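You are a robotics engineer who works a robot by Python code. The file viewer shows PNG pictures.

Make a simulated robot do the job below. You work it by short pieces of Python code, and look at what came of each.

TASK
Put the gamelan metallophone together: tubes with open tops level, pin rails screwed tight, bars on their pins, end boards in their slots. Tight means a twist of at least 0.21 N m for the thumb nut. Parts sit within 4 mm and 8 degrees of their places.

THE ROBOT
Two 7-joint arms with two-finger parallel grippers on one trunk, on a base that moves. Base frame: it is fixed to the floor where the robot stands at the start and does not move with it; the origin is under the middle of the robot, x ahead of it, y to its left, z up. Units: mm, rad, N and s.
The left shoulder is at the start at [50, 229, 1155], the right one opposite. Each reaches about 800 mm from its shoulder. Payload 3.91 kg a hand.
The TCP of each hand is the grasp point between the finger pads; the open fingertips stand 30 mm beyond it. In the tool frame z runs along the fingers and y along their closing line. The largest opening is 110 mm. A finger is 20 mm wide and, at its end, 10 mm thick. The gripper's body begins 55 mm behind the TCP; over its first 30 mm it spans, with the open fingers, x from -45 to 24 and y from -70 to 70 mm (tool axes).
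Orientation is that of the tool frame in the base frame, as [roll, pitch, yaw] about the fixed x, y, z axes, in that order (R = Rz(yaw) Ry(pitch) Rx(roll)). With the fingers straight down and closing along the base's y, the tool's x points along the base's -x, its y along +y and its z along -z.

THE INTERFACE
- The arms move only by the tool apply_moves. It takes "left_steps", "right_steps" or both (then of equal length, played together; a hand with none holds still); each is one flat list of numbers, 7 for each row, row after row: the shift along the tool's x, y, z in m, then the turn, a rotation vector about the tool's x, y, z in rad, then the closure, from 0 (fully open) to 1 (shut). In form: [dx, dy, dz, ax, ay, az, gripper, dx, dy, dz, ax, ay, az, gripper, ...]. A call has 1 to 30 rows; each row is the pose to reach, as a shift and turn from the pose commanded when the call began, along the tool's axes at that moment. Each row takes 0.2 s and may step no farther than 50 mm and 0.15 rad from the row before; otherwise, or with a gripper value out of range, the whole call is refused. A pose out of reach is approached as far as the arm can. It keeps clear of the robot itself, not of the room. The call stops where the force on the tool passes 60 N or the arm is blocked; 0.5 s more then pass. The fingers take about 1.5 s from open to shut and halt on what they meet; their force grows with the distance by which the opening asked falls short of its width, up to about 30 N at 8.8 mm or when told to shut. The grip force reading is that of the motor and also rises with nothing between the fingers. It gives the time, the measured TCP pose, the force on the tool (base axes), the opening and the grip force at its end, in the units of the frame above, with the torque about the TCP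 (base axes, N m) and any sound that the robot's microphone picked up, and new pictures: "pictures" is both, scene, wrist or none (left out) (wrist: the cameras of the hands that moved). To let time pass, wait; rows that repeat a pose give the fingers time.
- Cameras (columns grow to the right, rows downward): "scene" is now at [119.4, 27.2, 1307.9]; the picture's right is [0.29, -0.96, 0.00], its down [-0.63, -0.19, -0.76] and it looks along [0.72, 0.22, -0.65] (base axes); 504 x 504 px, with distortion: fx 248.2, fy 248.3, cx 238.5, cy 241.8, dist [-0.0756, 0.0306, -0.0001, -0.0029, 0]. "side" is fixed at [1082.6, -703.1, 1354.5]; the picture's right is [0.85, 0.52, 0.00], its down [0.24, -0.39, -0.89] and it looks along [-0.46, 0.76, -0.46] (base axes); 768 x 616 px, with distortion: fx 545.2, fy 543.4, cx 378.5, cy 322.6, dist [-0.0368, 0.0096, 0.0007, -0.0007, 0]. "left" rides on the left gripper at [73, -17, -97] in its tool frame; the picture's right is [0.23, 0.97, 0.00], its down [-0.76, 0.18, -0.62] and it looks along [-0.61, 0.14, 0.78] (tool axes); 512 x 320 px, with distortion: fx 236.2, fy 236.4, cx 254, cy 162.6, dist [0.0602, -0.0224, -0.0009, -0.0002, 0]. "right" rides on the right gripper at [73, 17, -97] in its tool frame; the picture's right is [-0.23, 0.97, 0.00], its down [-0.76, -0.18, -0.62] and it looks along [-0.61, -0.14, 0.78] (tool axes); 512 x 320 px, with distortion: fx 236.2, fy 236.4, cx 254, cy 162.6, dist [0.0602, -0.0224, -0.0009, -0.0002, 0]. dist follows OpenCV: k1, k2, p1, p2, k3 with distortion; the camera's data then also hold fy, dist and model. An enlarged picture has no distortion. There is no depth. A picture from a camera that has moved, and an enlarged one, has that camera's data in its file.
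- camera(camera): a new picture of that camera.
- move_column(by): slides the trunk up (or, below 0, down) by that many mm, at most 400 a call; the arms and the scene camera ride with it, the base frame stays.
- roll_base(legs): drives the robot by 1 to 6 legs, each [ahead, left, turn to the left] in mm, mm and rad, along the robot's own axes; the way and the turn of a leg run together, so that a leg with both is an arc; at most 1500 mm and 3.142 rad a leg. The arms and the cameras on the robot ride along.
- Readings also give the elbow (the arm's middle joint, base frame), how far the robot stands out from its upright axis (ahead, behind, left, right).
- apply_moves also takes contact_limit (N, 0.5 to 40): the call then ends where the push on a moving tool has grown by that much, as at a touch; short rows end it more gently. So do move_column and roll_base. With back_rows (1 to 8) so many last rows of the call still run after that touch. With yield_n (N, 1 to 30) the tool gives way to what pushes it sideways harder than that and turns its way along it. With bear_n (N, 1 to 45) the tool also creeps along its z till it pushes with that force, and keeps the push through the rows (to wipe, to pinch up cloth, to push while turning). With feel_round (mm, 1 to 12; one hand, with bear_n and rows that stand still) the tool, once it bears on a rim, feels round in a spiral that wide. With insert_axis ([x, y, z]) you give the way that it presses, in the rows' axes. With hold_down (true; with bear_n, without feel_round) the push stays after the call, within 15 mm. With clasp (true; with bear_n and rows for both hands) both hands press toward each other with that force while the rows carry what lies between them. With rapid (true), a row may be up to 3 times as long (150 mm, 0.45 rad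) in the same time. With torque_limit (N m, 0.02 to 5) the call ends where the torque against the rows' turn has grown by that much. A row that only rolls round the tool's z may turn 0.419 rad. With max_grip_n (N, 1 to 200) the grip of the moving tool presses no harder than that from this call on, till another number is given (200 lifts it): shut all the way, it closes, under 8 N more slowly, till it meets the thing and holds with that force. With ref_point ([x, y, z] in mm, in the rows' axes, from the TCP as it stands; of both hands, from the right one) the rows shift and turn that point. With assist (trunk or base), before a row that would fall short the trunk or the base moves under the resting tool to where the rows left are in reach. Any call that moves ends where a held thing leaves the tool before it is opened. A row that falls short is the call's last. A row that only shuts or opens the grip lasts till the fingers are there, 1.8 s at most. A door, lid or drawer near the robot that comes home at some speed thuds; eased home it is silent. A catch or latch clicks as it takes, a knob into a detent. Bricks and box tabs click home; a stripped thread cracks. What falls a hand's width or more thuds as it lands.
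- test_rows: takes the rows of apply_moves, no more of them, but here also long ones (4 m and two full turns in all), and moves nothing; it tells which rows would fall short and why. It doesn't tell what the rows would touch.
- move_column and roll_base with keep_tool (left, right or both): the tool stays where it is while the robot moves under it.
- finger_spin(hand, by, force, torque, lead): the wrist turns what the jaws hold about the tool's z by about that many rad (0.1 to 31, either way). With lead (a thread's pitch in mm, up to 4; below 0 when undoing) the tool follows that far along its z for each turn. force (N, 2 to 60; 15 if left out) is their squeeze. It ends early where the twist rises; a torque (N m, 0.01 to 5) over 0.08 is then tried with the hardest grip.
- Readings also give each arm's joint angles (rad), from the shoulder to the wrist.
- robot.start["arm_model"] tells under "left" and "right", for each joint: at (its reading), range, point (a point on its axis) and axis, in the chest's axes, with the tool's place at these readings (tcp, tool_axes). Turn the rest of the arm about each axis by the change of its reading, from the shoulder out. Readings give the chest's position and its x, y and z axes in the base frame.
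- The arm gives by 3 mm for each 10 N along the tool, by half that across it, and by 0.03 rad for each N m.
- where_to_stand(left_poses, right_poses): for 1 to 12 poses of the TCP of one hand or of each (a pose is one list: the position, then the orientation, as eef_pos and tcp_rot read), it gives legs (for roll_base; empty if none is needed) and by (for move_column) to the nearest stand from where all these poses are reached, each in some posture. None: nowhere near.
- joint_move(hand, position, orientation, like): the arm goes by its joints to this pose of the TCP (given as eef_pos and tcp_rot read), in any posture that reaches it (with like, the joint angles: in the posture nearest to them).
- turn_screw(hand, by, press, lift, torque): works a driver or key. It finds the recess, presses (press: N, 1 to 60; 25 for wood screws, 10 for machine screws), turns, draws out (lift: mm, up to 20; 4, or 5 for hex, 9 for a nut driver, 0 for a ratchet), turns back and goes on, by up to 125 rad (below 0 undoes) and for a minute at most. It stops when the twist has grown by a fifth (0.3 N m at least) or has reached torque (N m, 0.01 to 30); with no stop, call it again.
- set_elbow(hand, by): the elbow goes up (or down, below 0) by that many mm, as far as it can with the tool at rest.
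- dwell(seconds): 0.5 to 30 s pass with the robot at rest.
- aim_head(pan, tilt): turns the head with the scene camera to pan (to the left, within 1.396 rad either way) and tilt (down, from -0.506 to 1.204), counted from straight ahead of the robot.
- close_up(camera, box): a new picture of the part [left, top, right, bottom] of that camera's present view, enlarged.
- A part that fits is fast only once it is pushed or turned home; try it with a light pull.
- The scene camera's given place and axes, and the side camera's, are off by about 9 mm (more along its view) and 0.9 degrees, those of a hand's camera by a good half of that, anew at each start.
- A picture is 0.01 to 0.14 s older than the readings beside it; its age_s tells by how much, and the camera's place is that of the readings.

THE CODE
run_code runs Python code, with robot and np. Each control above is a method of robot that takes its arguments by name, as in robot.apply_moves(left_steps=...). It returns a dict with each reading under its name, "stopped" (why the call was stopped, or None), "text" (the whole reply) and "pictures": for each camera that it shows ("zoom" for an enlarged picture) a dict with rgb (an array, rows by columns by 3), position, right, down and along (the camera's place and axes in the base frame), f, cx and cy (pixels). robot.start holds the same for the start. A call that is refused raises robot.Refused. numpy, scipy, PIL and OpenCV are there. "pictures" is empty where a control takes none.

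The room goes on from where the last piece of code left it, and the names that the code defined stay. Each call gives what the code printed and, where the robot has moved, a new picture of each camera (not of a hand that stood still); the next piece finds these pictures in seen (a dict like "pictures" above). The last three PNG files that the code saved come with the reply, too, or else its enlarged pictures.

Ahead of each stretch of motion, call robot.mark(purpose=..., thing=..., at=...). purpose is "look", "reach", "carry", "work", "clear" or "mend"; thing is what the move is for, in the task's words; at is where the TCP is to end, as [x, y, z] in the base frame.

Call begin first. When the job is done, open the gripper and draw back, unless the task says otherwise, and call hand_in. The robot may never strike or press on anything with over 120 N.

Request:
begin()

```text
The code runs in /workdir/runs/start0.
time_s: 0.0
left_eef_pos: [370.0, 368.9, 1065.7]
left_tcp_rot: [3.141, 0.003, -3.139]
left_ft_force: [0.2, 0.2, 0.0]
left_torque: [-0.01, -0.02, 0.02]
left_opening: 110.1
left_gripper_force: 0.2
left_joint angles: [-0.344, 1.939, 0.475, 1.998, 1.93, -1.524, 0.567]
left_elbow: [104.7, 516.6, 1260.5]
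right_eef_pos: [394.2, -334.6, 1090.4]
right_tcp_rot: [-3.141, 0.0, 3.14]
right_ft_force: [0.1, -0.4, 0.3]
right_torque: [-0.01, 0.01, -0.02]
right_opening: 109.9
right_gripper_force: 0.1
right_joint angles: [1.58, 1.196, -1.162, 1.923, -1.415, 1.958, -2.381]
right_elbow: [180.3, -510.7, 1163.0]
trunk travel left (down, up): [-375.0, 128.0]
robot x, y, heading: [-2.7, -0.7, -0.002]
stands out: [443.0, 295.0, 586.0, 578.0]
chest position: [-0.4, 0.0, 1156.5]
chest axes: [[1.0, 0.0, 0.0], [0.0, 1.0, 0.0], [0.0, 0.0, 1.0]]
head pan, tilt: [0.293, 0.714]
at 0 s; pictures: scene, right, left, side
```

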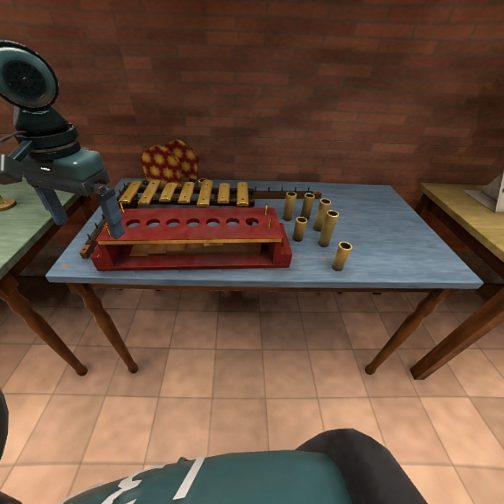

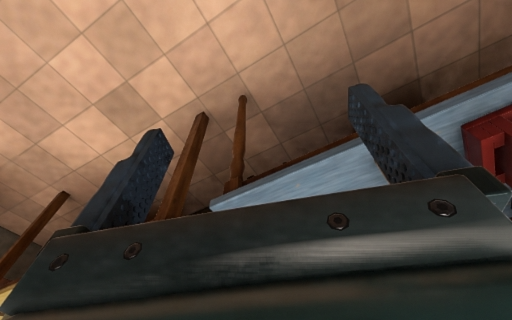

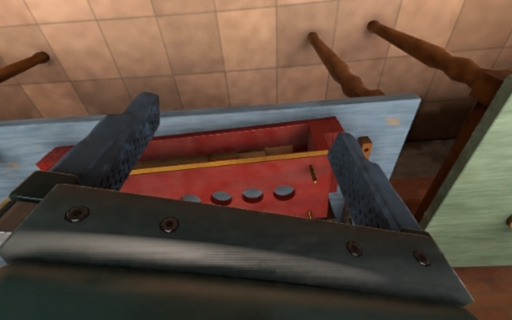

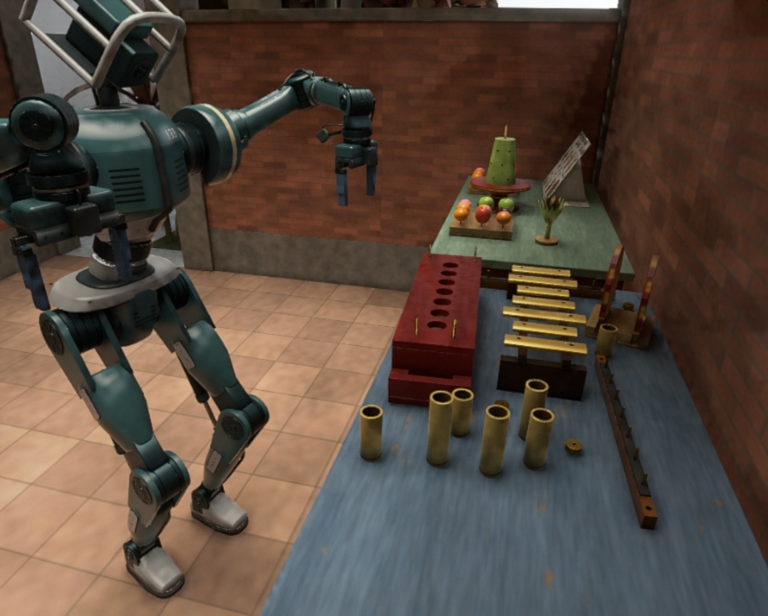

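```python
import os
from PIL import Image
print(os.getcwd())
print(robot.start.keys())
for k,v in robot.start.items():
    if k not in('pictures','text'): print(k, v)
def save(p,name,scale=1):
    im=Image.fromarray(np.asarray(p['rgb']).astype(np.uint8))
    if scale!=1: im=im.resize((im.width*scale,im.height*scale),Image.LANCZOS)
    im.save(name)
r=robot.close_up(camera='scene',box=[60,120,220,280]); z1=r['pictures']['zoom']; save(z1,'a.png'); print({k:v for k,v in z1.items() if k!='rgb'}, z1['rgb'].shape)
r=robot.close_up(camera='scene',box=[210,140,370,300]); z2=r['pictures']['zoom']; save(z2,'b.png')
r=robot.close_up(camera='side',box=[350,220,690,540]); z3=r['pictures']['zoom']; save(z3,'c.png'); print(z3['rgb'].shape)
```

```text
/workdir/runs/start0
dict_keys(['stopped', 'text', 'time_s', 'left_eef_pos', 'left_tcp_rot', 'left_ft_force', 'left_torque', 'left_opening', 'left_gripper_force', 'left_joint angles', 'left_elbow', 'right_eef_pos', 'right_tcp_rot', 'right_ft_force', 'right_torque', 'right_opening', 'right_gripper_force', 'right_joint angles', 'right_elbow', 'trunk travel left (down, up)', 'robot x, y, heading', 'stands out', 'chest position', 'chest axes', 'head pan, tilt', 'pictures', 'arm_model'])
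stopped None
time_s 0.0
left_eef_pos [370.0, 368.9, 1065.7]
left_tcp_rot [3.141, 0.003, -3.139]
left_ft_force [0.2, 0.2, 0.0]
left_torque [-0.01, -0.02, 0.02]
left_opening 110.1
left_gripper_force 0.2
left_joint angles [-0.344, 1.939, 0.475, 1.998, 1.93, -1.524, 0.567]
left_elbow [104.7, 516.6, 1260.5]
right_eef_pos [394.2, -334.6, 1090.4]
right_tcp_rot [-3.141, 0.0, 3.14]
right_ft_force [0.1, -0.4, 0.3]
right_torque [-0.01, 0.01, -0.02]
right_opening 109.9
right_gripper_force 0.1
right_joint angles [1.58, 1.196, -1.162, 1.923, -1.415, 1.958, -2.381]
right_elbow [180.3, -510.7, 1163.0]
trunk travel left (down, up) [-375.0, 128.0]
robot x, y, heading [-2.7, -0.7, -0.002]
stands out [443.0, 295.0, 586.0, 578.0]
chest position [-0.4, 0.0, 1156.5]
chest axes [[1.0, 0.0, 0.0], [0.0, 1.0, 0.0], [0.0, 0.0, 1.0]]
head pan, tilt [0.293, 0.714]
arm_model {'left': {'at': [-0.34313, 1.93976, 0.47456, 1.9977, 1.92999, -1.5228, 0.56758], 'range': [[-1.15192, 2.96706], [-0.40143, 2.56563], [-2.56563, 2.56563], [0.03491, 2.51327], [-2.86234, 2.86234], [-2.00713, 2.00713], [-3.00197, 3.00197]], 'point': [[50.0, 164.6, 0.0], [50.0, 229.0, 0.0], [61.3, 315.7, 31.6], [107.2, 514.9, 107.3], [198.5, 479.0, 109.8], [370.4, 369.6, 100.1], [370.4, 369.6, 45.1]], 'axis': [[0.0, -1.0, 0.0], [0.9417, 0.0, -0.3364], [-0.1213, -0.9327, -0.3396], [0.1512, 0.3207, -0.935], [-0.8428, 0.5361, 0.0476], [-0.5367, -0.8438, -0.0003], [-0.0005, -0.0001, 1.0]], 'slides': [False, False, False, False, False, False, False], 'tcp': [370.5, 369.6, -89.9], 'tool_axes': [[-1.0, -0.0009, -0.0005], [-0.0009, 1.0, 0.0001], [0.0005, 0.0001, -1.0]]}, 'right': {'at': [1.57987, 1.19607, -1.16204, 1.92388, -1.41476, 1.95896, -2.38098], 'range': [[-1.15192, 2.96706], [-0.40143, 2.56563], [-2.56563, 2.56563], [0.03491, 2.51327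], [-2.86234, 2.86234], [-2.00713, 2.00713], [-3.00197, 3.00197]], 'point': [[50.0, -164.6, 0.0], [50.0, -229.0, 0.0], [84.0, -315.5, 0.3], [180.4, -510.8, 9.1], [257.6, -464.8, 48.4], [394.6, -334.8, 125.7], [394.6, -334.8, 70.7]], 'axis': [[0.0, -1.0, 0.0], [0.009, 0.0, -1.0], [0.3659, -0.9306, 0.0033], [-0.3781, -0.1454, 0.9143], [0.6714, 0.6369, 0.3789], [-0.6884, 0.7253, 0.0006], [-0.0001, 0.0007, -1.0]], 'slides': [False, False, False, False, False, False, False], 'tcp': [394.6, -334.7, -64.3], 'tool_axes': [[-1.0, 0.0012, 0.0001], [0.0012, 1.0, 0.0007], [-0.0001, 0.0007, -1.0]]}}
{'position': array([ 119.4,   27.2, 1307.9]), 'right': array([ 0.2891, -0.9573,  0.    ]), 'down': array([-0.6264, -0.1891, -0.7562]), 'along': array([ 0.724 ,  0.2186, -0.6543]), 'f': 752.7, 'cx': 560.1, 'cy': 383.8, 'age_s': 0.022} (504, 504, 3)
(614, 768, 3)
at 0 s; pictures: a.png, b.png, c.png
```

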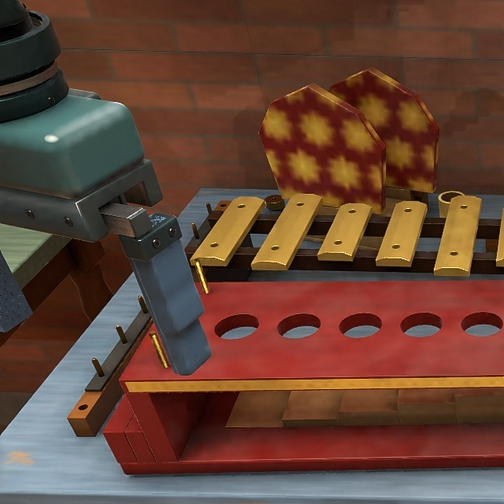

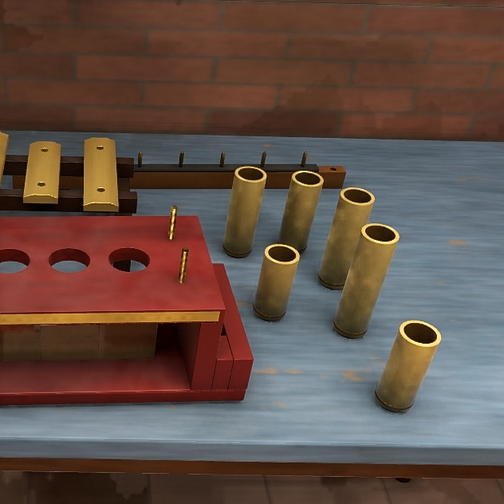

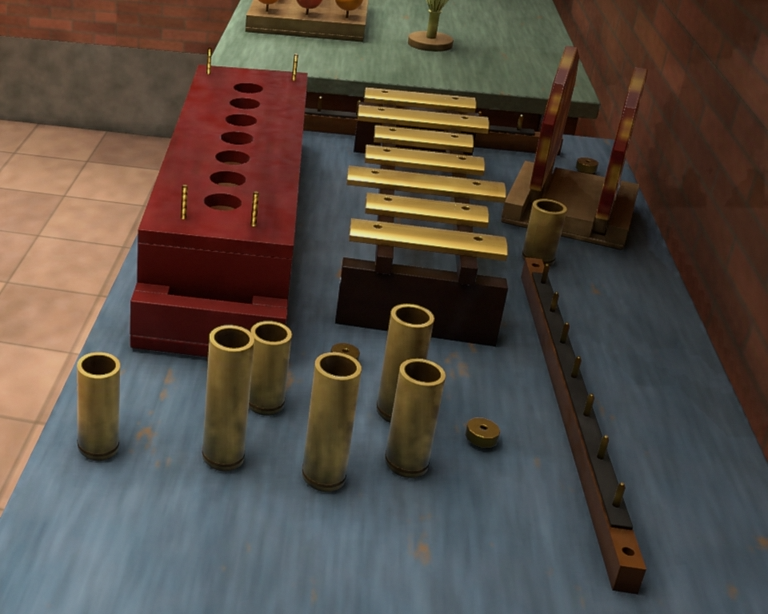

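```python
Z={}
def cu(name,cam,box):
    r=robot.close_up(camera=cam,box=box); z=r['pictures']['zoom']; Z[name]=z; save(z,name+'.png'); return z
cu('s1','side',[380,230,510,420])
cu('s2','side',[490,240,620,410])
cu('s3','side',[570,230,690,380])
```

```text
at 0 s; pictures: s1.png, s2.png, s3.png
```

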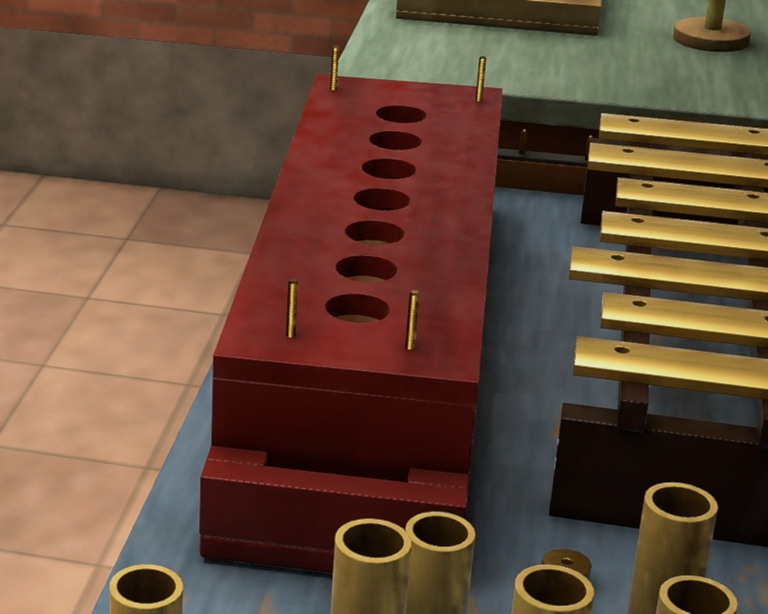

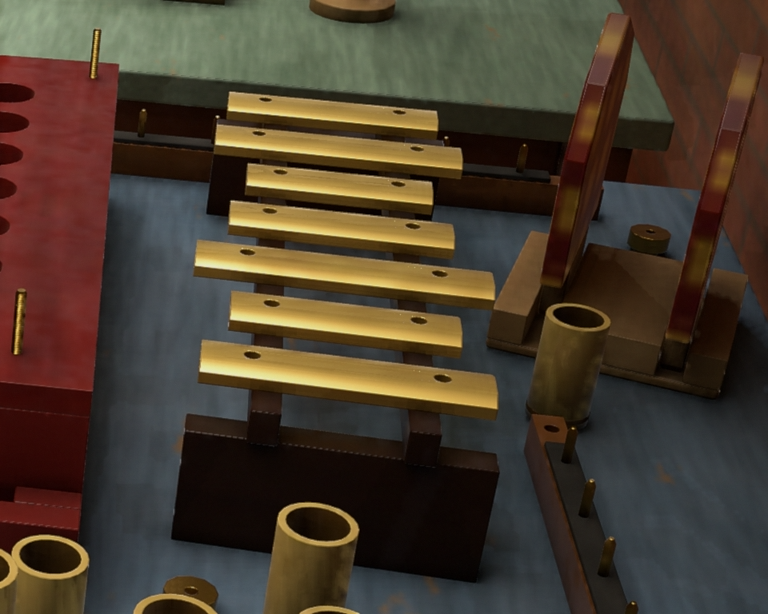

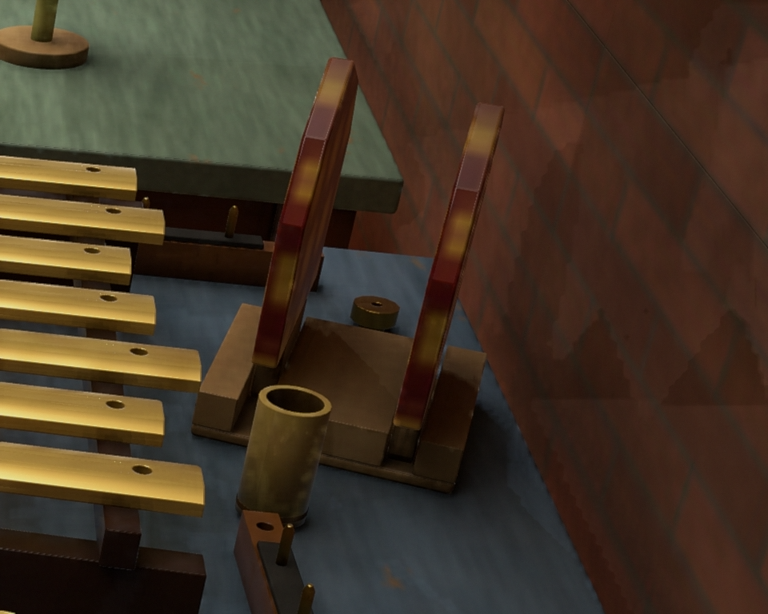

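```python
cu('h1','scene',[70,170,160,270])
cu('h2','scene',[140,190,230,280])
cu('h3','scene',[215,190,305,280])
```

```text
at 0 s; pictures: h1.png, h2.png, h3.png
```

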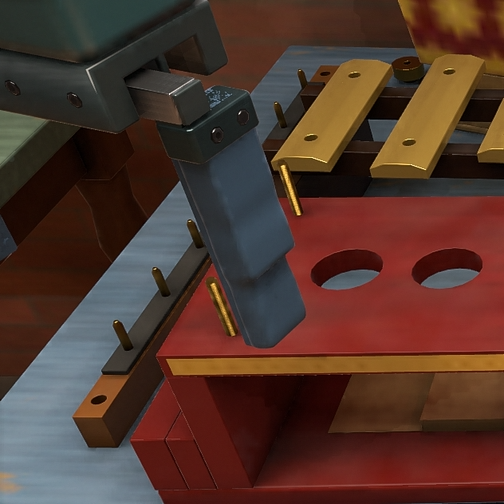

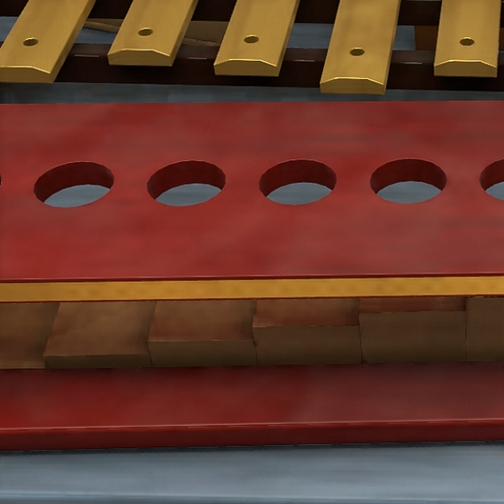

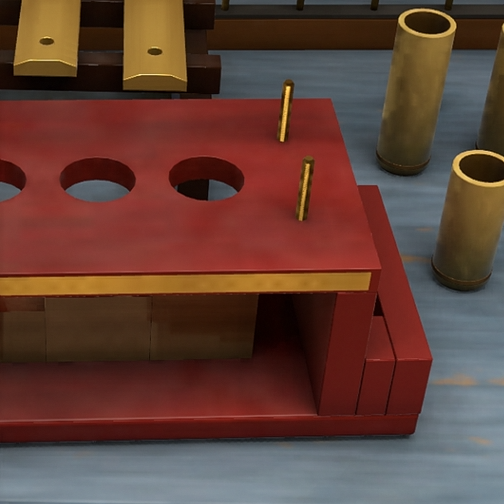

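```python
cu('h4','scene',[125,130,215,220])
cu('h5','scene',[270,180,360,275])
cu('s4','side',[350,370,670,540])
```

```text
at 0 s; pictures: h4.png, h5.png, s4.png
```

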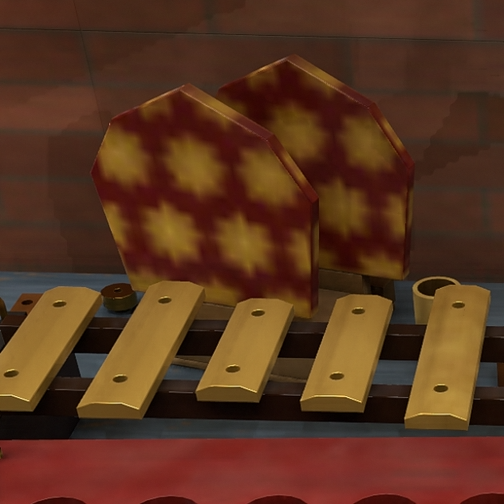

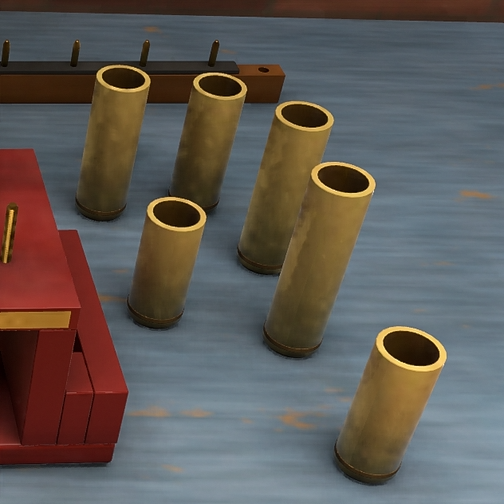

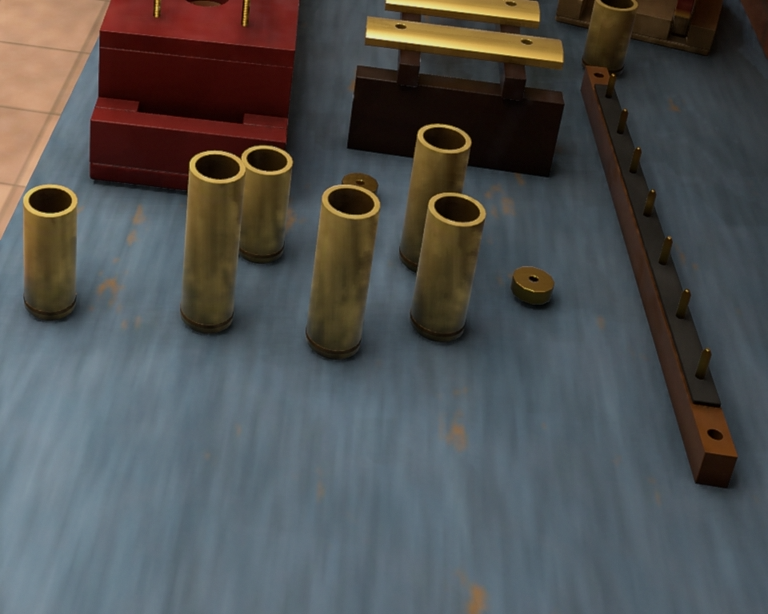

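```python
import cv2
from scipy.spatial.transform import Rotation as Rot
from scipy.optimize import least_squares
for k,p in robot.start['pictures'].items():
    print(k,{a:b for a,b in p.items() if a!='rgb'})
def Rc(p): return np.array([p['right'],p['down'],p['along']],float).T
def Kd(p):
    K=np.array([[p['f'],0,p['cx']],[0,p.get('fy',p['f']),p['cy']],[0,0,1.]])
    d=np.array(p.get('dist',[0,0,0,0,0]),float)
    return K,d
def ray(p,u,v):
    K,d=Kd(p)
    x=cv2.undistortPointsIter(np.array([[[u,v]]],float),K,d,None,None,(3,100,1e-9))[0,0]
    w=Rc(p)@np.array([x[0],x[1],1.]); return np.array(p['position'],float), w/np.linalg.norm(w)
def proj(p,X):
    K,d=Kd(p); X=np.atleast_2d(np.array(X,float))
    Y=(X-np.array(p['position']))@Rc(p)
    return cv2.projectPoints(Y,np.zeros(3),np.zeros(3),K,d)[0][:,0]
def onz(p,u,v,z):
    o,w=ray(p,u,v); return o+w*(z-o[2])/w[2]
def tri(obs):
    A=np.zeros((3,3));b=np.zeros(3);rs=[]
    for p,u,v in obs:
        o,w=ray(p,u,v);M=np.eye(3)-np.outer(w,w);A+=M;b+=M@o;rs.append((o,w))
    X=np.linalg.solve(A,b)
    return X,[float(np.linalg.norm(np.cross(X-o,w))) for o,w in rs]
np.set_printoptions(precision=1,suppress=True,linewidth=160)
P={
'stud_RN_top':[(Z['h3'],308,158),(Z['s1'],293,282)],
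'stud_RN_base':[(Z['h3'],302,219),(Z['s1'],291,337)],
'stud_RF_top':[(Z['h3'],289,81),(Z['s1'],414,291)],
'stud_RF_base':[(Z['h3'],284,141),(Z['s1'],411,349)],
'stud_LN_top':[(Z['h1'],213,279),(Z['s1'],335,47)],
'stud_LN_base':[(Z['h1'],232,335),(Z['s1'],334,91)],
'stud_LF_top':[(Z['h1'],283,162),(Z['s1'],483,57)],
'stud_LF_base':[(Z['h1'],298,214),(Z['s1'],480,101)],
'hole7':[(Z['h3'],206,178),(Z['s1'],357,308)],
'hole1':[(Z['h1'],347,268),(Z['s1'],401,114)],
'topRN':[(Z['h3'],380,270),(Z['s1'],214,357)],
'topRF':[(Z['h3'],331,99),(Z['s1'],478,382)],
'topLN':[(Z['h1'],158,357),(Z['s1'],316,74)],
'tubeA':[(Z['h5'],411,348),(Z['s4'],50,200)],
'tubeB':[(Z['h5'],343,179),(Z['s4'],216,166)],
'tubeC':[(Z['h5'],177,214),(Z['s4'],267,159)],
'tubeD':[(Z['h5'],304,116),(Z['s4'],351,201)],
'tubeE':[(Z['h5'],219,86),(Z['s4'],457,209)],
'tubeF':[(Z['h5'],123,78),(Z['s4'],444,138)],
'tubeG':[(Z['h4'],437,288),(Z['s3'],295,401)],
'nutback':[(Z['h4'],119,290),(Z['s3'],376,304)],
'railhole':[(Z['h5'],264,70),(Z['s4'],715,434)],
}
for k,o in P.items():
    X,e=tri(o); print(k,X,np.round(e,1))
```

```text
scene {'position': array([ 119.4,   27.2, 1307.9]), 'right': array([ 0.2891, -0.9573,  0.    ]), 'down': array([-0.6264, -0.1891, -0.7562]), 'along': array([ 0.724 ,  0.2186, -0.6543]), 'f': 248.2, 'cx': 238.5, 'cy': 241.8, 'fy': 248.3, 'dist': array([-0.0756,  0.0306, -0.0001, -0.0029,  0.    ]), 'model': 'radial', 'age_s': 0.022}
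right {'position': array([ 321.4, -316.6, 1187.9]), 'right': array([0.2284, 0.9736, 0.001 ]), 'down': array([ 0.7612, -0.1792,  0.6232]), 'along': array([ 0.607 , -0.1416, -0.782 ]), 'f': 236.2, 'cx': 254.0, 'cy': 162.6, 'fy': 236.4, 'dist': array([ 0.0602, -0.0224, -0.0009, -0.0002,  0.    ]), 'model': 'radial', 'age_s': 0.051}
left {'position': array([ 296.9,  353. , 1161.3]), 'right': array([-0.2277,  0.9737,  0.0025]), 'down': array([0.7615, 0.1766, 0.6237]), 'along': array([ 0.6068,  0.1438, -0.7818]), 'f': 236.2, 'cx': 254.0, 'cy': 162.6, 'fy': 236.4, 'dist': array([ 0.0602, -0.0224, -0.0009, -0.0002,  0.    ]), 'model': 'radial', 'age_s': 0.031}
side {'position': array([1082.6, -703.1, 1354.5]), 'right': array([0.8548, 0.5189, 0.    ]), 'down': array([ 0.2364, -0.3894, -0.8902]), 'along': array([-0.4619,  0.761 , -0.4556]), 'f': 545.2, 'cx': 378.5, 'cy': 322.6, 'fy': 543.4, 'dist': array([-0.0368,  0.0096,  0.0007, -0.0007,  0.    ]), 'model': 'radial', 'age_s': 0.063}
stud_RN_top [678.7 102.8 908.5] [3.2 3.2]
stud_RN_base [678.  103.  871.7] [2.4 2.4]
stud_RF_top [743.4 126.2 909.8] [3.2 3.2]
stud_RF_base [743.6 126.4 871.7] [2.5 2.5]
stud_LN_top [509.6 504.1 910. ] [11.4 11.4]
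stud_LN_base [509.1 507.6 871.4] [11.1 11.1]
stud_LF_top [618.8 542.  910.6] [11.6 11.6]
stud_LF_base [618.6 544.9 872.9] [11.5 11.5]
hole7 [695.1 157.6 872.5] [3.8 3.8]
hole1 [579.  482.2 873.6] [10.7 10.7]
topRN [651.2  58.9 870.8] [1.6 1.6]
topRF [791.7 109.3 872.4] [2.4 2.4]
topLN [480.5 531.5 873. ] [11. 11.]
tubeA [ 710.8 -115.1  840.8] [1.5 1.5]
tubeB [809.3 -70.3 877.6] [0.4 0.4]
tubeC [810.4  18.4 831.9] [0.6 0.6]
tubeD [892.4 -47.8 867.8] [0.4 0.4]
tubeE [946.9   6.3 849.3] [0.8 0.8]
tubeF [918.8  69.9 859.2] [2. 2.]
tubeG [973.8 435.8 823.1] [8.4 8.4]
nutback [980.7 728.6 769.3] [13.6 13.6]
railhole [1119.5  -29.8  775.2] [0.4 0.4]
at 0 s; pictures: none, as the robot has not moved
```

```python
cu('l1','left',[230,100,400,230])
cu('s5','side',[310,120,410,220])
cu('s6','side',[0,200,150,320])
print(Z['l1']['rgb'].shape)
```

```text
(320, 512, 3)
at 0 s; pictures: l1.png, s5.png, s6.png
```

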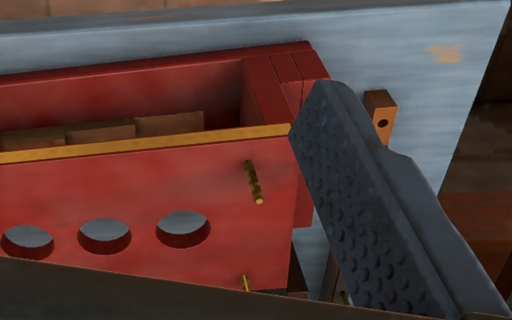

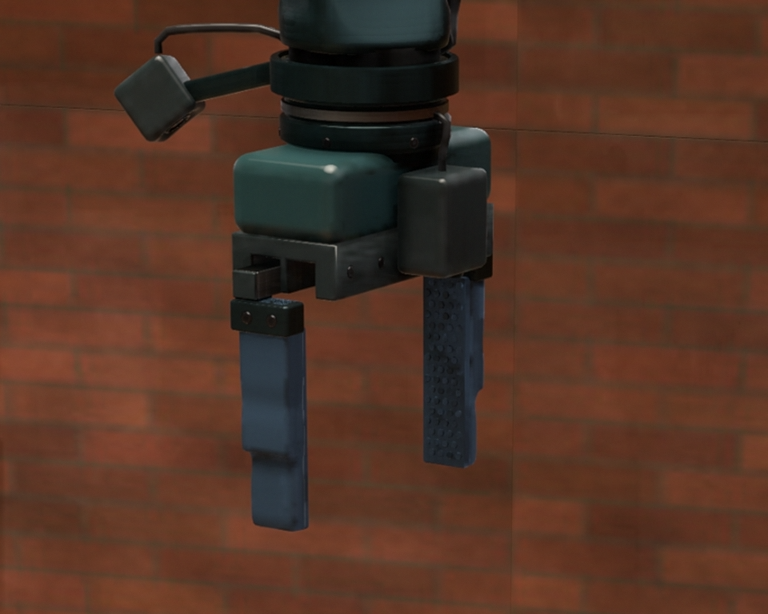

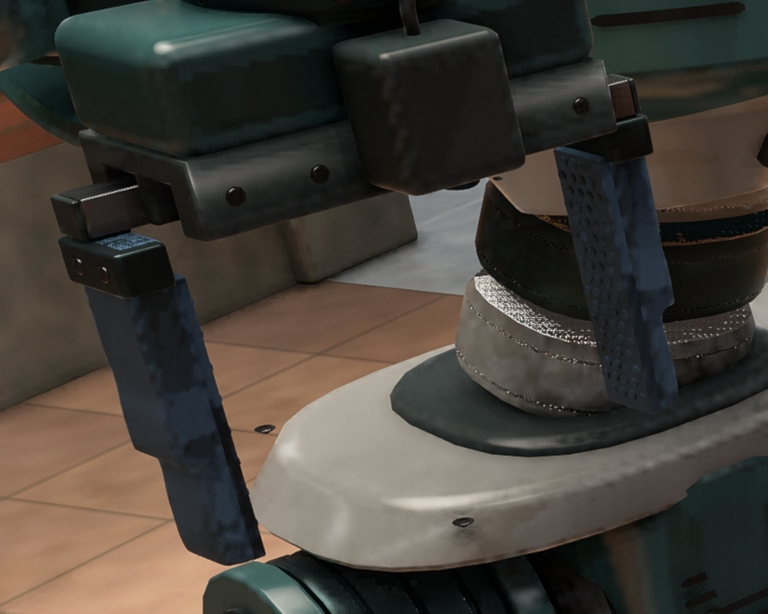

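```python
S0=robot.start
def Tool(r,h):
    return np.array(r[h+'_eef_pos'],float), Rot.from_euler('xyz',r[h+'_tcp_rot']).as_matrix()
for n,c in [('h1','scene'),('h2','scene'),('h3','scene'),('h4','scene'),('h5','scene'),('s1','side'),('s2','side'),('s3','side'),('s4','side'),('s5','side'),('s6','side'),('l1','left')]: Z[n]['cam']=c
for c in ['scene','side','left','right']:
    Z[c+'0']=dict(S0['pictures'][c]); Z[c+'0']['cam']=c
CAL={c:np.zeros(6) for c in ['scene','side','left','right']}  # camera-frame shift, rotvec
def cor(p,cal=None):
    c=(cal or CAL)[p['cam']]; R=Rc(p); U,_,Vt=np.linalg.svd(R); R=U@Vt
    q=dict(p); q['position']=np.array(p['position'])+R@c[:3]
    R2=R@Rot.from_rotvec(c[3:]).as_matrix(); q['right'],q['down'],q['along']=R2.T
    return q
pl,Rl=Tool(S0,'left'); pr,Rr=Tool(S0,'right')
for nm,(p,R) in dict(l=(pl,Rl),r=(pr,Rr)).items():
    for s in(-1,1):
        X=p+R@np.array([0,s*60,30]); print(nm,s,X,proj(Z['s5' if nm=='l' else 's6'],X),proj(Z['h1'],X), proj(Z['left0' if nm=='l' else 'right0'],X))
cu('h6','scene',[20,150,140,250]); Z['h6']['cam']='scene'
cu('l2','left',[100,80,180,130]); Z['l2']['cam']='left'
cu('l3','left',[310,120,390,170]); Z['l3']['cam']='left'
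```

```text
l -1 [ 370.2  308.9 1035.7] [[274.  499.5]] [[300.3 348.8]] [[148.8 109.3]]
l 1 [ 369.9  428.9 1035.7] [[442.6 434.2]] [[ 20.8 288.2]] [[342.4 148.1]]
r -1 [ 394.1 -394.6 1060.4] [[220.6 541.1]] [[3057.6  791.3]] [[162.5 147. ]]
r 1 [ 394.3 -274.6 1060.4] [[635.2 389. ]] [[2388.3  659. ]] [[353.4 107.9]]
at 0 s; pictures: h6.png, l2.png, l3.png
```

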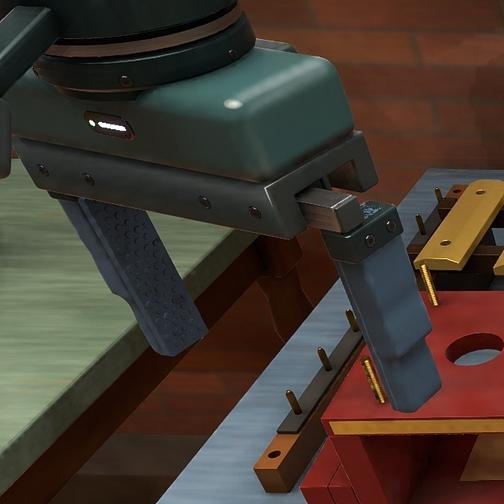

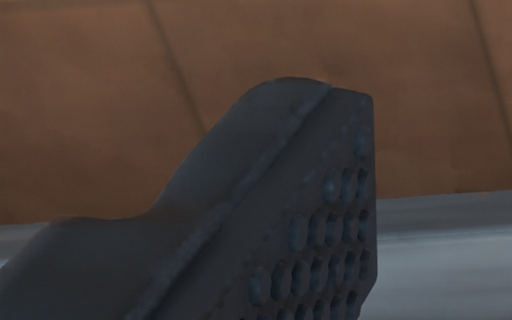

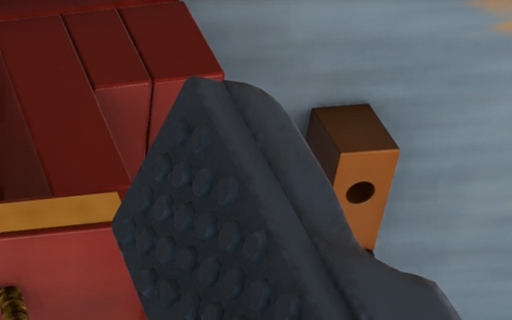

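```python
OBS={k:[(next(n for n in Z if Z[n] is p),u,v) for p,u,v in o] for k,o in P.items()}
OBS['stud_LN_top'].append(('l1',260,201)); OBS['stud_LN_base'].append(('l1',248,162)); OBS['hole1'].append(('l1',183,229))
OBS['stud_LF_base'].append(('l1',244,276))
OBS['rail1hole']=[('h1',99,399),('l3',360,192)]
FIX=[('l2',372,95,pl+Rl@[9.5,-55,29.5]),('l2',376,278,pl+Rl@[-9.5,-55,29.5]),('l3',190,77,pl+Rl@[9.5,55,29.5]),('l3',113,226,pl+Rl@[-9.5,55,29.5]),
('h6',168,356,pl+Rl@[9.5,55,29.5]),('h6',207,336,pl+Rl@[-9.5,55,29.5]),('s5',424,462,pl+Rl@[9.5,55,29.5]),('s5',466,466,pl+Rl@[-9.5,55,29.5]),('s5',281,528,pl+Rl@[0,-60,30]),
('s6',611,402,pr+Rr@[9.5,55,29.5]),('s6',652,412,pr+Rr@[-9.5,55,29.5]),('s6',225,561,pr+Rr@[0,-60,30])]
def BA(OBS,FIX,cams=('scene','side','left','right'),extra=None,verbose=True):
    names=list(OBS); X0=np.array([tri([(cor(Z[n]),u,v) for n,u,v in OBS[k]])[0] for k in names])
    x0=np.concatenate([CAL[c] for c in cams]+[X0.ravel()]); nc=len(cams)
    def res(x,show=False):
        cal=dict(CAL); cal.update({c:x[6*i:6*i+6] for i,c in enumerate(cams)}); X=x[6*nc:].reshape(-1,3); C={}
        def g(n):
            if n not in C: C[n]=cor(Z[n],cal)
            return C[n]
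        r=[]
        for i,c in enumerate(cams):
            s=(6,0.011) if c in('scene','side') else (3.3,0.006)
            r+=list(cal[c][:3]/s[0])+list(cal[c][3:]/s[1])
        for k,Xi in zip(names,X):
            for n,u,v in OBS[k]:
                e=(proj(g(n),Xi)[0]-[u,v]); d=np.linalg.norm(Xi-g(n)['position']); mm=e*d/Z[n]['f']
                sg=np.hypot(1.0*d/Z[n]['f'],0.4)
                r+=list(mm/sg)
                if show and np.linalg.norm(mm)>1.5: print('  ',k,n,e,mm)
        for n,u,v,Xi in FIX:
            e=(proj(g(n),Xi)[0]-[u,v]); d=np.linalg.norm(Xi-g(n)['position']); mm=e*d/Z[n]['f']; r+=list(mm/1.2)
            if show: print('  fix',n,e,mm)
        if extra: r+=list(extra(dict(zip(names,X))))
        return np.array(r)
    s=least_squares(res,x0,loss='soft_l1',x_scale='jac')
    if verbose: res(s.x,True)
    for i,c in enumerate(cams): CAL[c]=s.x[6*i:6*i+6]; print(c,CAL[c][:3],np.degrees(CAL[c][3:]).round(2).tolist())
    return dict(zip(names,s.x[6*nc:].reshape(-1,3)))
def ex(X):
    zs=np.array([X[k][2] for k in['stud_RN_base','stud_RF_base','stud_LN_base','stud_LF_base','hole7','hole1','topRN','topRF','topLN']])
    return (zs-zs.mean())/0.7
W=BA(OBS,FIX,extra=ex)
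for k,v in W.items(): print(k,v)
```

```text
fix l2 [ 3.2 -3.3] [ 0.3 -0.3]
  fix l2 [ 2.6 -1.3] [ 0.3 -0.1]
  fix l3 [4.2 0.4] [0.4 0. ]
  fix l3 [1.9 1.6] [0.2 0.2]
  fix h6 [3.2 1.1] [1.7 0.6]
  fix h6 [-0.2 -3.4] [-0.1 -1.9]
  fix s5 [-0.2 -1.3] [-0.1 -0.5]
  fix s5 [-2.3  0.6] [-1.   0.2]
  fix s5 [ 1.2 -1.3] [ 0.4 -0.5]
  fix s6 [-3.1  1.4] [-1.   0.5]
  fix s6 [-2.1  4.7] [-0.6  1.5]
  fix s6 [ 4.7 -4.4] [ 1.4 -1.3]
scene [-0.2  1.2 14.4] [0.03, 0.38, -1.32]
side [-3.3  0.2  0.2] [0.48, 0.06, -0.21]
left [ 0.5  1.3 -3.6] [-0.28, -0.11, 0.05]
right [0. 0. 0.] [0.0, 0.0, -0.0]
stud_RN_top [673.9 102.7 914.5]
stud_RN_base [673.8 102.1 878.4]
stud_RF_top [738.2 126.4 915.1]
stud_RF_base [738.8 125.7 878.1]
stud_LN_top [506.7 492.7 915. ]
stud_LN_base [506.5 494.  878.2]
stud_LF_top [614.3 532.  914.4]
stud_LF_base [614.  533.5 878. ]
hole7 [690.5 156.  878.7]
hole1 [575.1 472.  878.7]
topRN [647.3  58.4 878.2]
topRF [786.8 109.6 878.3]
topLN [478.6 517.2 878.8]
tubeA [ 708.9 -113.   848.6]
tubeB [805.7 -67.2 883.8]
tubeC [806.4  19.5 838.8]
tubeD [888.5 -44.5 873.6]
tubeE [942.6   9.2 854.9]
tubeF [914.   72.  864.5]
tubeG [967.4 433.  827. ]
nutback [973.5 721.4 772.4]
railhole [1115.6  -26.7  781.8]
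rail1hole [510.9 627.1 788.9]
at 0 s; pictures: none, as the robot has not moved
```

```python
def C(n): return cor(Z[n])
def T(*obs): 
    X,e=tri([(C(n),u,v) for n,u,v in obs]); return X
print('frame base RN corner',tri([(C('h3'),415,433),(C('s1'),200,557)]))
print('slot block top RN',tri([(C('h3'),431,358),(C('s1'),201,478)]))
print('slot block top RF',tri([(C('h3'),377,185),(C('s1'),467,503)]))
print('rail2 end top front',tri([(C('h5'),285,77),(C('s4'),704,455)]))
print('rail2 end bottom front',tri([(C('h5'),279,102),(C('s4'),696,483)]))
print('stain',tri([(C('h5'),473,194),(C('s4'),456,434)]))
zt=762
for nm,uv in dict(FL=(48,276),FR=(482,283),BR=(390,185),BL=(122,178)).items(): print(nm,onz(C('scene0'),*uv,zt))
for nm,uv in dict(FL=(420,97),e=(0,121)).items(): print(nm,onz(C('left0'),*uv,zt))
print('back edge side',onz(C('s3'),430,256,zt),onz(C('s3'),600,600,zt))
print('nuts',onz(C('s4'),533,277,773),onz(C('s4'),359,180,773))
print('rail2 left hole',onz(C('s3'),265,525,782))
print('rail1 far hole',onz(C('h1'),324,73,782),onz(C('h1'),99,399,782))
print('boards top',T(('h4',187,86),('s3',341,60)),T(('h4',292,56),('s3',490,105)))
bars_s=[((265,99),(400,112)),((259,132),(417,148)),((281,171),(398,184)),((270,210),(413,226)),((246,252),(440,273)),((271,303),(419,320)),((252,355),(442,378))]
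bars_h=[(('h4',11,373),('h4',59,303)),(('h4',120,378),('h4',164,300)),(('h4',233,369),('h4',258,313)),(('h4',336,376),('h4',358,311)),(('h4',441,388),('h4',458,304)),(('h3',47,41),None),(('h3',155,51),None)]
for s,h in zip(bars_s,bars_h):
    a=T(h[0],('s2',*s[0])); b=T(h[1],('s2',*s[1])) if h[1] else onz(C('s2'),*s[1],a[2]); print(a,b,np.linalg.norm(a-b))
```

```text
frame base RN corner (array([659. ,  25.6, 764.4]), [0.02341199586541877, 0.02341199586539078])
slot block top RN (array([659.2,  25.8, 818.8]), [0.4335923216112488, 0.4335923216113318])
slot block top RF (array([798. ,  77.8, 819.4]), [1.0820983476374186, 1.0820983476372665])
rail2 end top front (array([1112.8,  -44.2,  779.7]), [0.5352432518555741, 0.535243251855611])
rail2 end bottom front (array([1112.8,  -44.5,  757.1]), [0.02877074084028457, 0.028770740840236852])
stain (array([ 979.7, -160.7,  805.6]), [23.759584880882592, 23.759584880882574])
FL [405.5 674.5 762. ]
FR [ 779.7 -541.6  762. ]
BR [1360.5 -364.9  762. ]
BL [985.  859.2 762. ]
FL [402.6 677.8 762. ]
e [621.6 -53.5 762. ]
back edge side [989.9 850.  762. ] [1127.2  423.   762. ]
nuts [988.1  75.1 773. ] [844.2 123.3 773. ]
rail2 left hole [971.8 374.6 782. ]
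rail1 far hole [916.7 765.8 782. ] [515.8 635.2 782. ]
boards top [937.  594.3 964. ] [1017.9  557.8  963.6]
[716.7 606.5 859.4] [805.2 634.4 858.4] 92.8232360138946
[733.7 540.5 859.7] [832.8 571.7 858.5] 103.91781136774705
[767.5 481.9 859.1] [838.  503.6 858.3] 73.76926912702717
[781.1 417.4 859. ] [863.2 442.6 858.1] 85.91529212709861
[788.4 349.5 859.4] [894.1 382.9 858.5] 110.78893726593836
[822.4 291.1 859.1] [899.2 313.7 859.1] 80.10994559170939
[833.2 225.1 859. ] [926.7 252.5 859. ] 97.38180009735633
at 0 s; pictures: none, as the robot has not moved
```

```python
z=cu('s7','side',[0,230,400,616]); z['cam']='side'
im=np.array(z['rgb']).astype(np.uint8).copy()
for y,col in((-110,(255,255,0)),(110,(0,255,255))):
    for zz in (100,300,500,600,700,760,850):
        pts=proj(C('s7'),[[x,y,zz] for x in range(0,301,50)])
        for q in pts: cv2.circle(im,(int(q[0]),int(q[1])),2,col,-1)
        cv2.putText(im,str(zz),(int(pts[-1][0])+4,int(pts[-1][1])),0,0.4,col)
Image.fromarray(im).save('s7.png')
th=0.298
def down(yaw,tilt=0):  # fingers down, closing across heading yaw; tilt leans the fingers forward
    return Rot.from_euler('z',yaw).as_matrix()@Rot.from_euler('y',-tilt).as_matrix()@np.diag([-1.,1,-1])
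def eul(R): return Rot.from_matrix(R).as_euler('xyz').tolist()
for t in (0,0.3,0.5):
    r=robot.where_to_stand(left_poses=[[973.5,721.4,793]+eul(down(th,t))]); print(t,r['text'])
```

```text
0 legs: [[300.0, 300.0, 0.0], [0.0, 0.0, -0.524]]
by: -200.0
0.3 legs: [[300.0, 300.0, 0.0], [0.0, 0.0, -0.524]]
by: -200.0
0.5 legs: [[300.0, 300.0, 0.0], [0.0, 0.0, -0.524]]
by: -200.0
at 0 s; pictures: scene, side, s7.png
```

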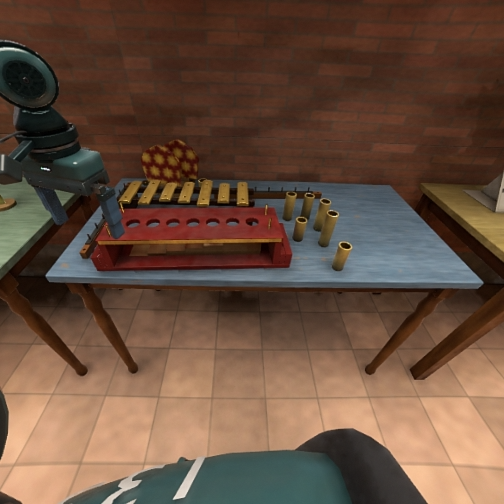

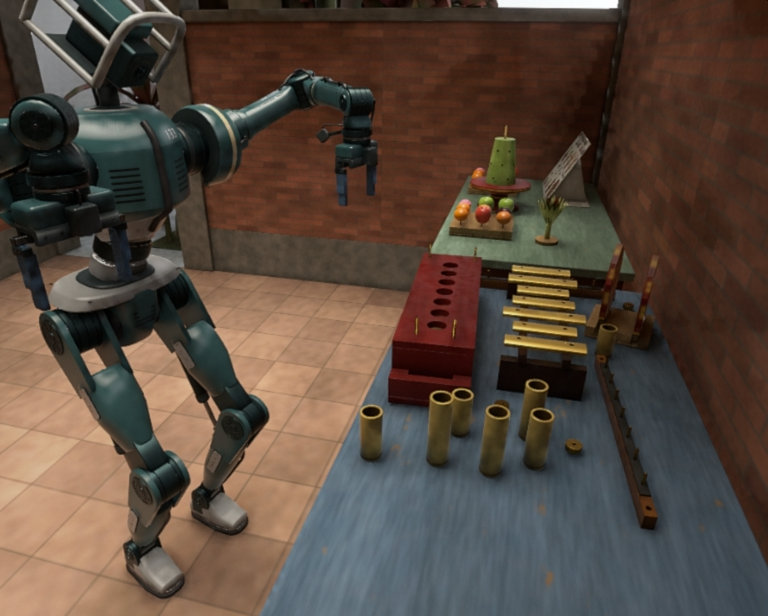

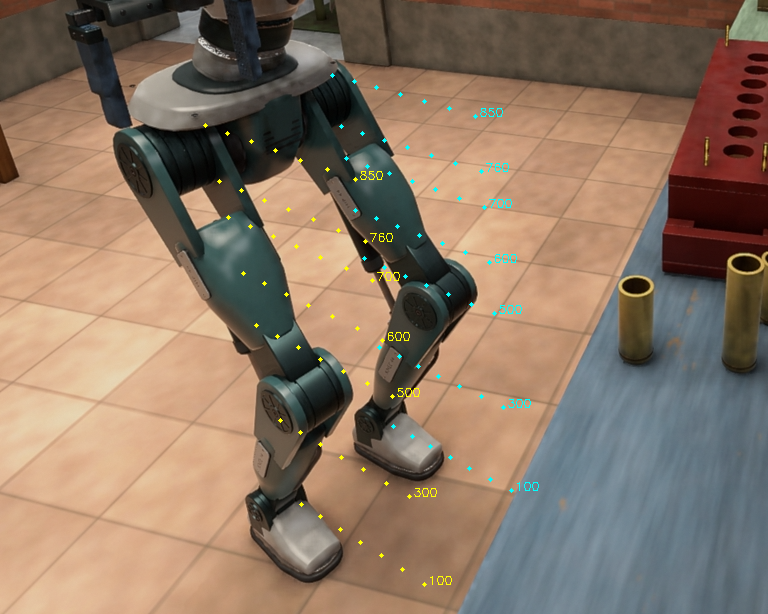

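```python
def ony(p,u,v,y):
    o,w=ray(p,u,v); return o+w*(y-o[1])/w[1]
# symmetric points of both legs give y
def sym(p,a,b):
    f=lambda x: np.r_[proj(p,[x[0],-x[1],x[2]])[0]-a,proj(p,[x[0],x[1],x[2]])[0]-b]
    s=least_squares(f,[0,150,500]); return s.x,s.fun
print('toe',sym(C('s7'),(325,562),(428,462)))
print('knee',sym(C('s7'),(325,385),(460,290)))
print('thigh top',sym(C('s7'),(228,222),(368,150)))
print('thigh bot',sym(C('s7'),(283,320),(415,235)))
print('hip',sym(C('s7'),(165,150),(335,85)))
print('board1 R edge top/bottom',T(('h4',318,200),('s3',295,210)),T(('h4',316,315),('s3',266,362)))
print('board2 R edge top/bottom',T(('h4',411,165),('s3',445,268)),T(('h4',406,277),('s3',408,426)))
print('board1 shoulder',T(('h4',277,138),('s3',316,137)))
print('board2 shoulder',T(('h4',373,104),('s3',467,190)))
cu('h7','scene',[30,240,250,400]); Z['h7']['cam']='scene'
cu('s8','side',[560,280,670,370]); Z['s8']['cam']='side'
```

```text
toe (array([ 62.8, 130.6,  16.8]), array([-1. , -1. ,  1.1,  1.2]))
knee (array([195. , 139.5, 491.9]), array([ 1. ,  1.4, -1.2, -1.6]))
thigh top (array([ 31.6, 130.5, 714.4]), array([-0.4, -0.8,  0.5,  0.9]))
thigh bot (array([114. , 132.5, 574.6]), array([-0.3, -0.5,  0.4,  0.6]))
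hip (array([-48.8, 147.9, 812.3]), array([ 0.6,  1.4, -0.7, -1.7]))
board1 R edge top/bottom [938.5 506.7 899.8] [939.  521.3 804.5]
board2 R edge top/bottom [1019.2  471.9  898.1] [1020.   484.5  803. ]
board1 shoulder [939.3 531.9 937. ]
board2 shoulder [1020.   497.7  936. ]
at 0 s; pictures: h7.png, s8.png
```

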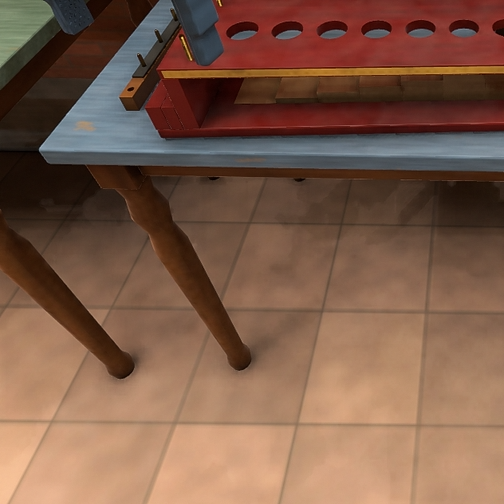

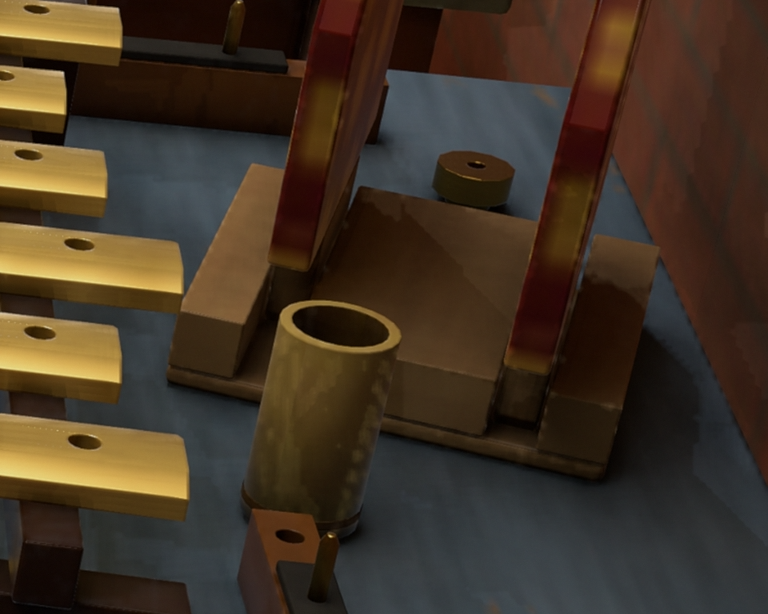

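```python
AM=S0['arm_model']
def fk(h,q):
    m=AM[h]; R=np.eye(3); t=np.zeros(3); pts=[]
    for i in range(7):
        p=np.array(m['point'][i]); a=np.array(m['axis'][i]); a=a/np.linalg.norm(a)
        pts.append(R@p+t)
        Ri=Rot.from_rotvec(a*(q[i]-m['at'][i])).as_matrix()
        t=R@(p-Ri@p)+t; R=R@Ri
    return R@np.array(m['tcp'])+t, R@np.array(m['tool_axes']).T, np.array(pts)
def ik(h,p,R,q0,w=0.02):
    lo,hi=np.array(AM[h]['range']).T; q0=np.clip(q0,lo+0.021,hi-0.021)
    def f(q):
        pp,RR,_=fk(h,q); return np.r_[(pp-p),200*Rot.from_matrix(RR@R.T).as_rotvec(),w*10*(q-q0)]
    s=least_squares(f,q0,bounds=(lo+0.02,hi-0.02),max_nfev=60); return s.x,np.linalg.norm(s.fun[:6])
AT=np.array([np.cos(th),np.sin(th),0]); LT=np.array([-np.sin(th),np.cos(th),0])
def al(p): return np.array([p@AT,p@LT,p[2]])
def from_al(a,l,z=0): return a*AT+l*LT+np.array([0,0,z])
def Rz(a): return Rot.from_euler('z',a).as_matrix()
def reach(h,stand,p,R,q0=None):
    a,l,hd,cz=stand; c=from_al(a,l,cz); Rb=Rz(hd)
    q0=np.array(S0[h+'_joint angles']) if q0 is None else q0
    pc=Rb.T@(np.array(p,float)-c); Rc_=Rb.T@R
    wr=pc-190*Rc_[:,2]; sh=np.array([50,229 if h=='left' else -229,0])
    q,e=ik(h,pc,Rc_,q0)
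    return round(np.linalg.norm(wr-sh)),round(e,1),np.round(q,2).tolist(),np.round(fk(h,q)[2][3]).tolist()
fh=0.350
for stand in [(400,0,th,1156),(420,30,th,1156)]:
    print(stand)
    for nm,h,p,R in [('tubeB','right',[806,-67,902],down(th)),('tubeE','right',[943,9,873],down(th)),('tubeA','right',[709,-113,866],down(th)),
        ('hole1','right',[575,472,910],down(th+0.8)),('hole1 hi','right',[575,472,1040],down(th+0.8)),('hole2','right',[594,419,910],down(th+0.8)),('hole4','right',[633,314,910],down(th+0.5)),('hole7','right',[690,156,910],down(th)),
        ('tubeG','left',[967,433,845],down(th)),('tubeG t','left',[967,433,845],down(th,0.3)),('hole7','left',[690,156,910],down(th-0.6)),
        ('rail2','right',[1044,174,795],down(th+np.pi/2)),('rail2','right',[1044,174,795],down(th-np.pi/2)),('rail1','left',[714,697,795],down(th))]:
        print('  ',nm,h,reach(h,stand,p,R))
```

```text
(400, 0, 0.298, 1156)
   tubeB right (316, np.float64(0.0), [1.21, 1.29, -1.4, 2.19, -1.75, 1.48, -2.25], [149.0, -522.0, -34.0])
   tubeE right (465, np.float64(0.0), [1.24, 0.83, -1.39, 1.54, -1.79, 1.5, -2.44], [262.0, -445.0, -68.0])
   tubeA right (236, np.float64(0.0), [1.14, 1.58, -1.61, 2.48, -1.95, 1.28, -2.18], [65.0, -539.0, -8.0])
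   hole1 right (567, np.float64(57.0), [1.33, -0.38, -1.57, 1.35, -1.82, 1.41, -2.22], [322.0, -95.0, -67.0])
   hole1 hi right (569, np.float64(56.8), [1.86, -0.38, -1.57, 1.34, -1.3, 1.34, -2.22], [319.0, -95.0, 79.0])
   hole2 right (518, np.float64(16.1), [1.34, -0.38, -1.57, 1.36, -1.8, 1.55, -2.21], [323.0, -95.0, -64.0])
   hole4 right (427, np.float64(0.0), [1.39, -0.09, -1.6, 1.73, -1.76, 1.59, -1.82], [352.0, -181.0, -57.0])
   hole7 right (315, np.float64(0.0), [1.43, 0.47, -1.64, 2.19, -1.75, 1.53, -1.42], [332.0, -353.0, -41.0])
   tubeG left (621, np.float64(157.6), [-1.13, 2.55, 0.69, 1.6, 1.94, -0.6, 0.74], [295.0, 393.0, 98.0])
   tubeG t left (569, np.float64(138.0), [-1.13, 2.55, 0.67, 1.66, 1.59, -0.47, 1.02], [295.0, 393.0, 98.0])
   hole7 left (385, np.float64(133.4), [-1.13, 2.55, 1.04, 2.33, 1.62, -0.76, 1.04], [295.0, 389.0, 104.0])
   rail2 right (629, np.float64(119.8), [1.68, 0.19, -2.55, 1.31, -1.93, 0.49, -2.98], [356.0, -277.0, 17.0])
   rail2 right (629, np.float64(13.3), [1.27, -0.08, -1.29, 0.13, -1.92, 1.27, -1.36], [345.0, -185.0, -86.0])
   rail1 left (522, np.float64(27.1), [-1.13, 2.52, -0.0, 1.4, 2.67, -0.52, -0.17], [286.0, 410.0, 89.0])
(420, 30, 0.298, 1156)
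   tubeB right (305, np.float64(0.0), [1.22, 1.42, -1.44, 2.23, -1.74, 1.43, -2.33], [112.0, -533.0, -20.0])
   tubeE right (449, np.float64(0.0), [1.23, 0.94, -1.38, 1.62, -1.78, 1.49, -2.47], [238.0, -468.0, -64.0])
   tubeA right (233, np.float64(0.0), [1.18, 1.73, -1.69, 2.49, -1.95, 1.22, -2.32], [20.0, -538.0, 9.0])
   hole1 right (531, np.float64(37.0), [1.32, -0.38, -1.57, 1.41, -1.83, 1.5, -2.15], [321.0, -95.0, -70.0])
   hole1 hi right (534, np.float64(36.6), [1.89, -0.38, -1.57, 1.4, -1.27, 1.38, -2.17], [316.0, -95.0, 87.0])
   hole2 right (482, np.float64(0.0), [1.33, -0.37, -1.57, 1.45, -1.81, 1.63, -2.13], [324.0, -100.0, -68.0])
   hole4 right (391, np.float64(0.0), [1.5, -0.02, -1.7, 1.88, -1.68, 1.47, -1.73], [359.0, -204.0, -25.0])
   hole7 right (282, np.float64(0.0), [1.34, 0.58, -1.58, 2.31, -1.8, 1.6, -1.41], [313.0, -383.0, -61.0])
   tubeG left (608, np.float64(159.9), [-1.13, 2.55, 0.72, 1.66, 1.9, -0.6, 0.82], [295.0, 392.0, 99.0])
   tubeG t left (556, np.float64(141.9), [-1.13, 2.55, 0.7, 1.72, 1.53, -0.48, 1.11], [295.0, 392.0, 98.0])
   hole7 left (395, np.float64(156.3), [-1.13, 2.55, 1.06, 2.37, 1.61, -0.73, 1.09], [295.0, 389.0, 104.0])
   rail2 right (607, np.float64(113.8), [1.7, 0.27, -2.55, 1.39, -1.98, 0.51, -2.98], [352.0, -300.0, 22.0])
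   rail2 right (607, np.float64(0.0), [1.26, 0.09, -1.44, 0.38, -1.78, 1.32, -1.27], [346.0, -237.0, -93.0])
   rail1 left (492, np.float64(14.2), [-1.13, 2.55, 0.02, 1.48, 2.61, -0.49, -0.07], [291.0, 403.0, 91.0])
at 0 s; pictures: none, as the robot has not moved
```

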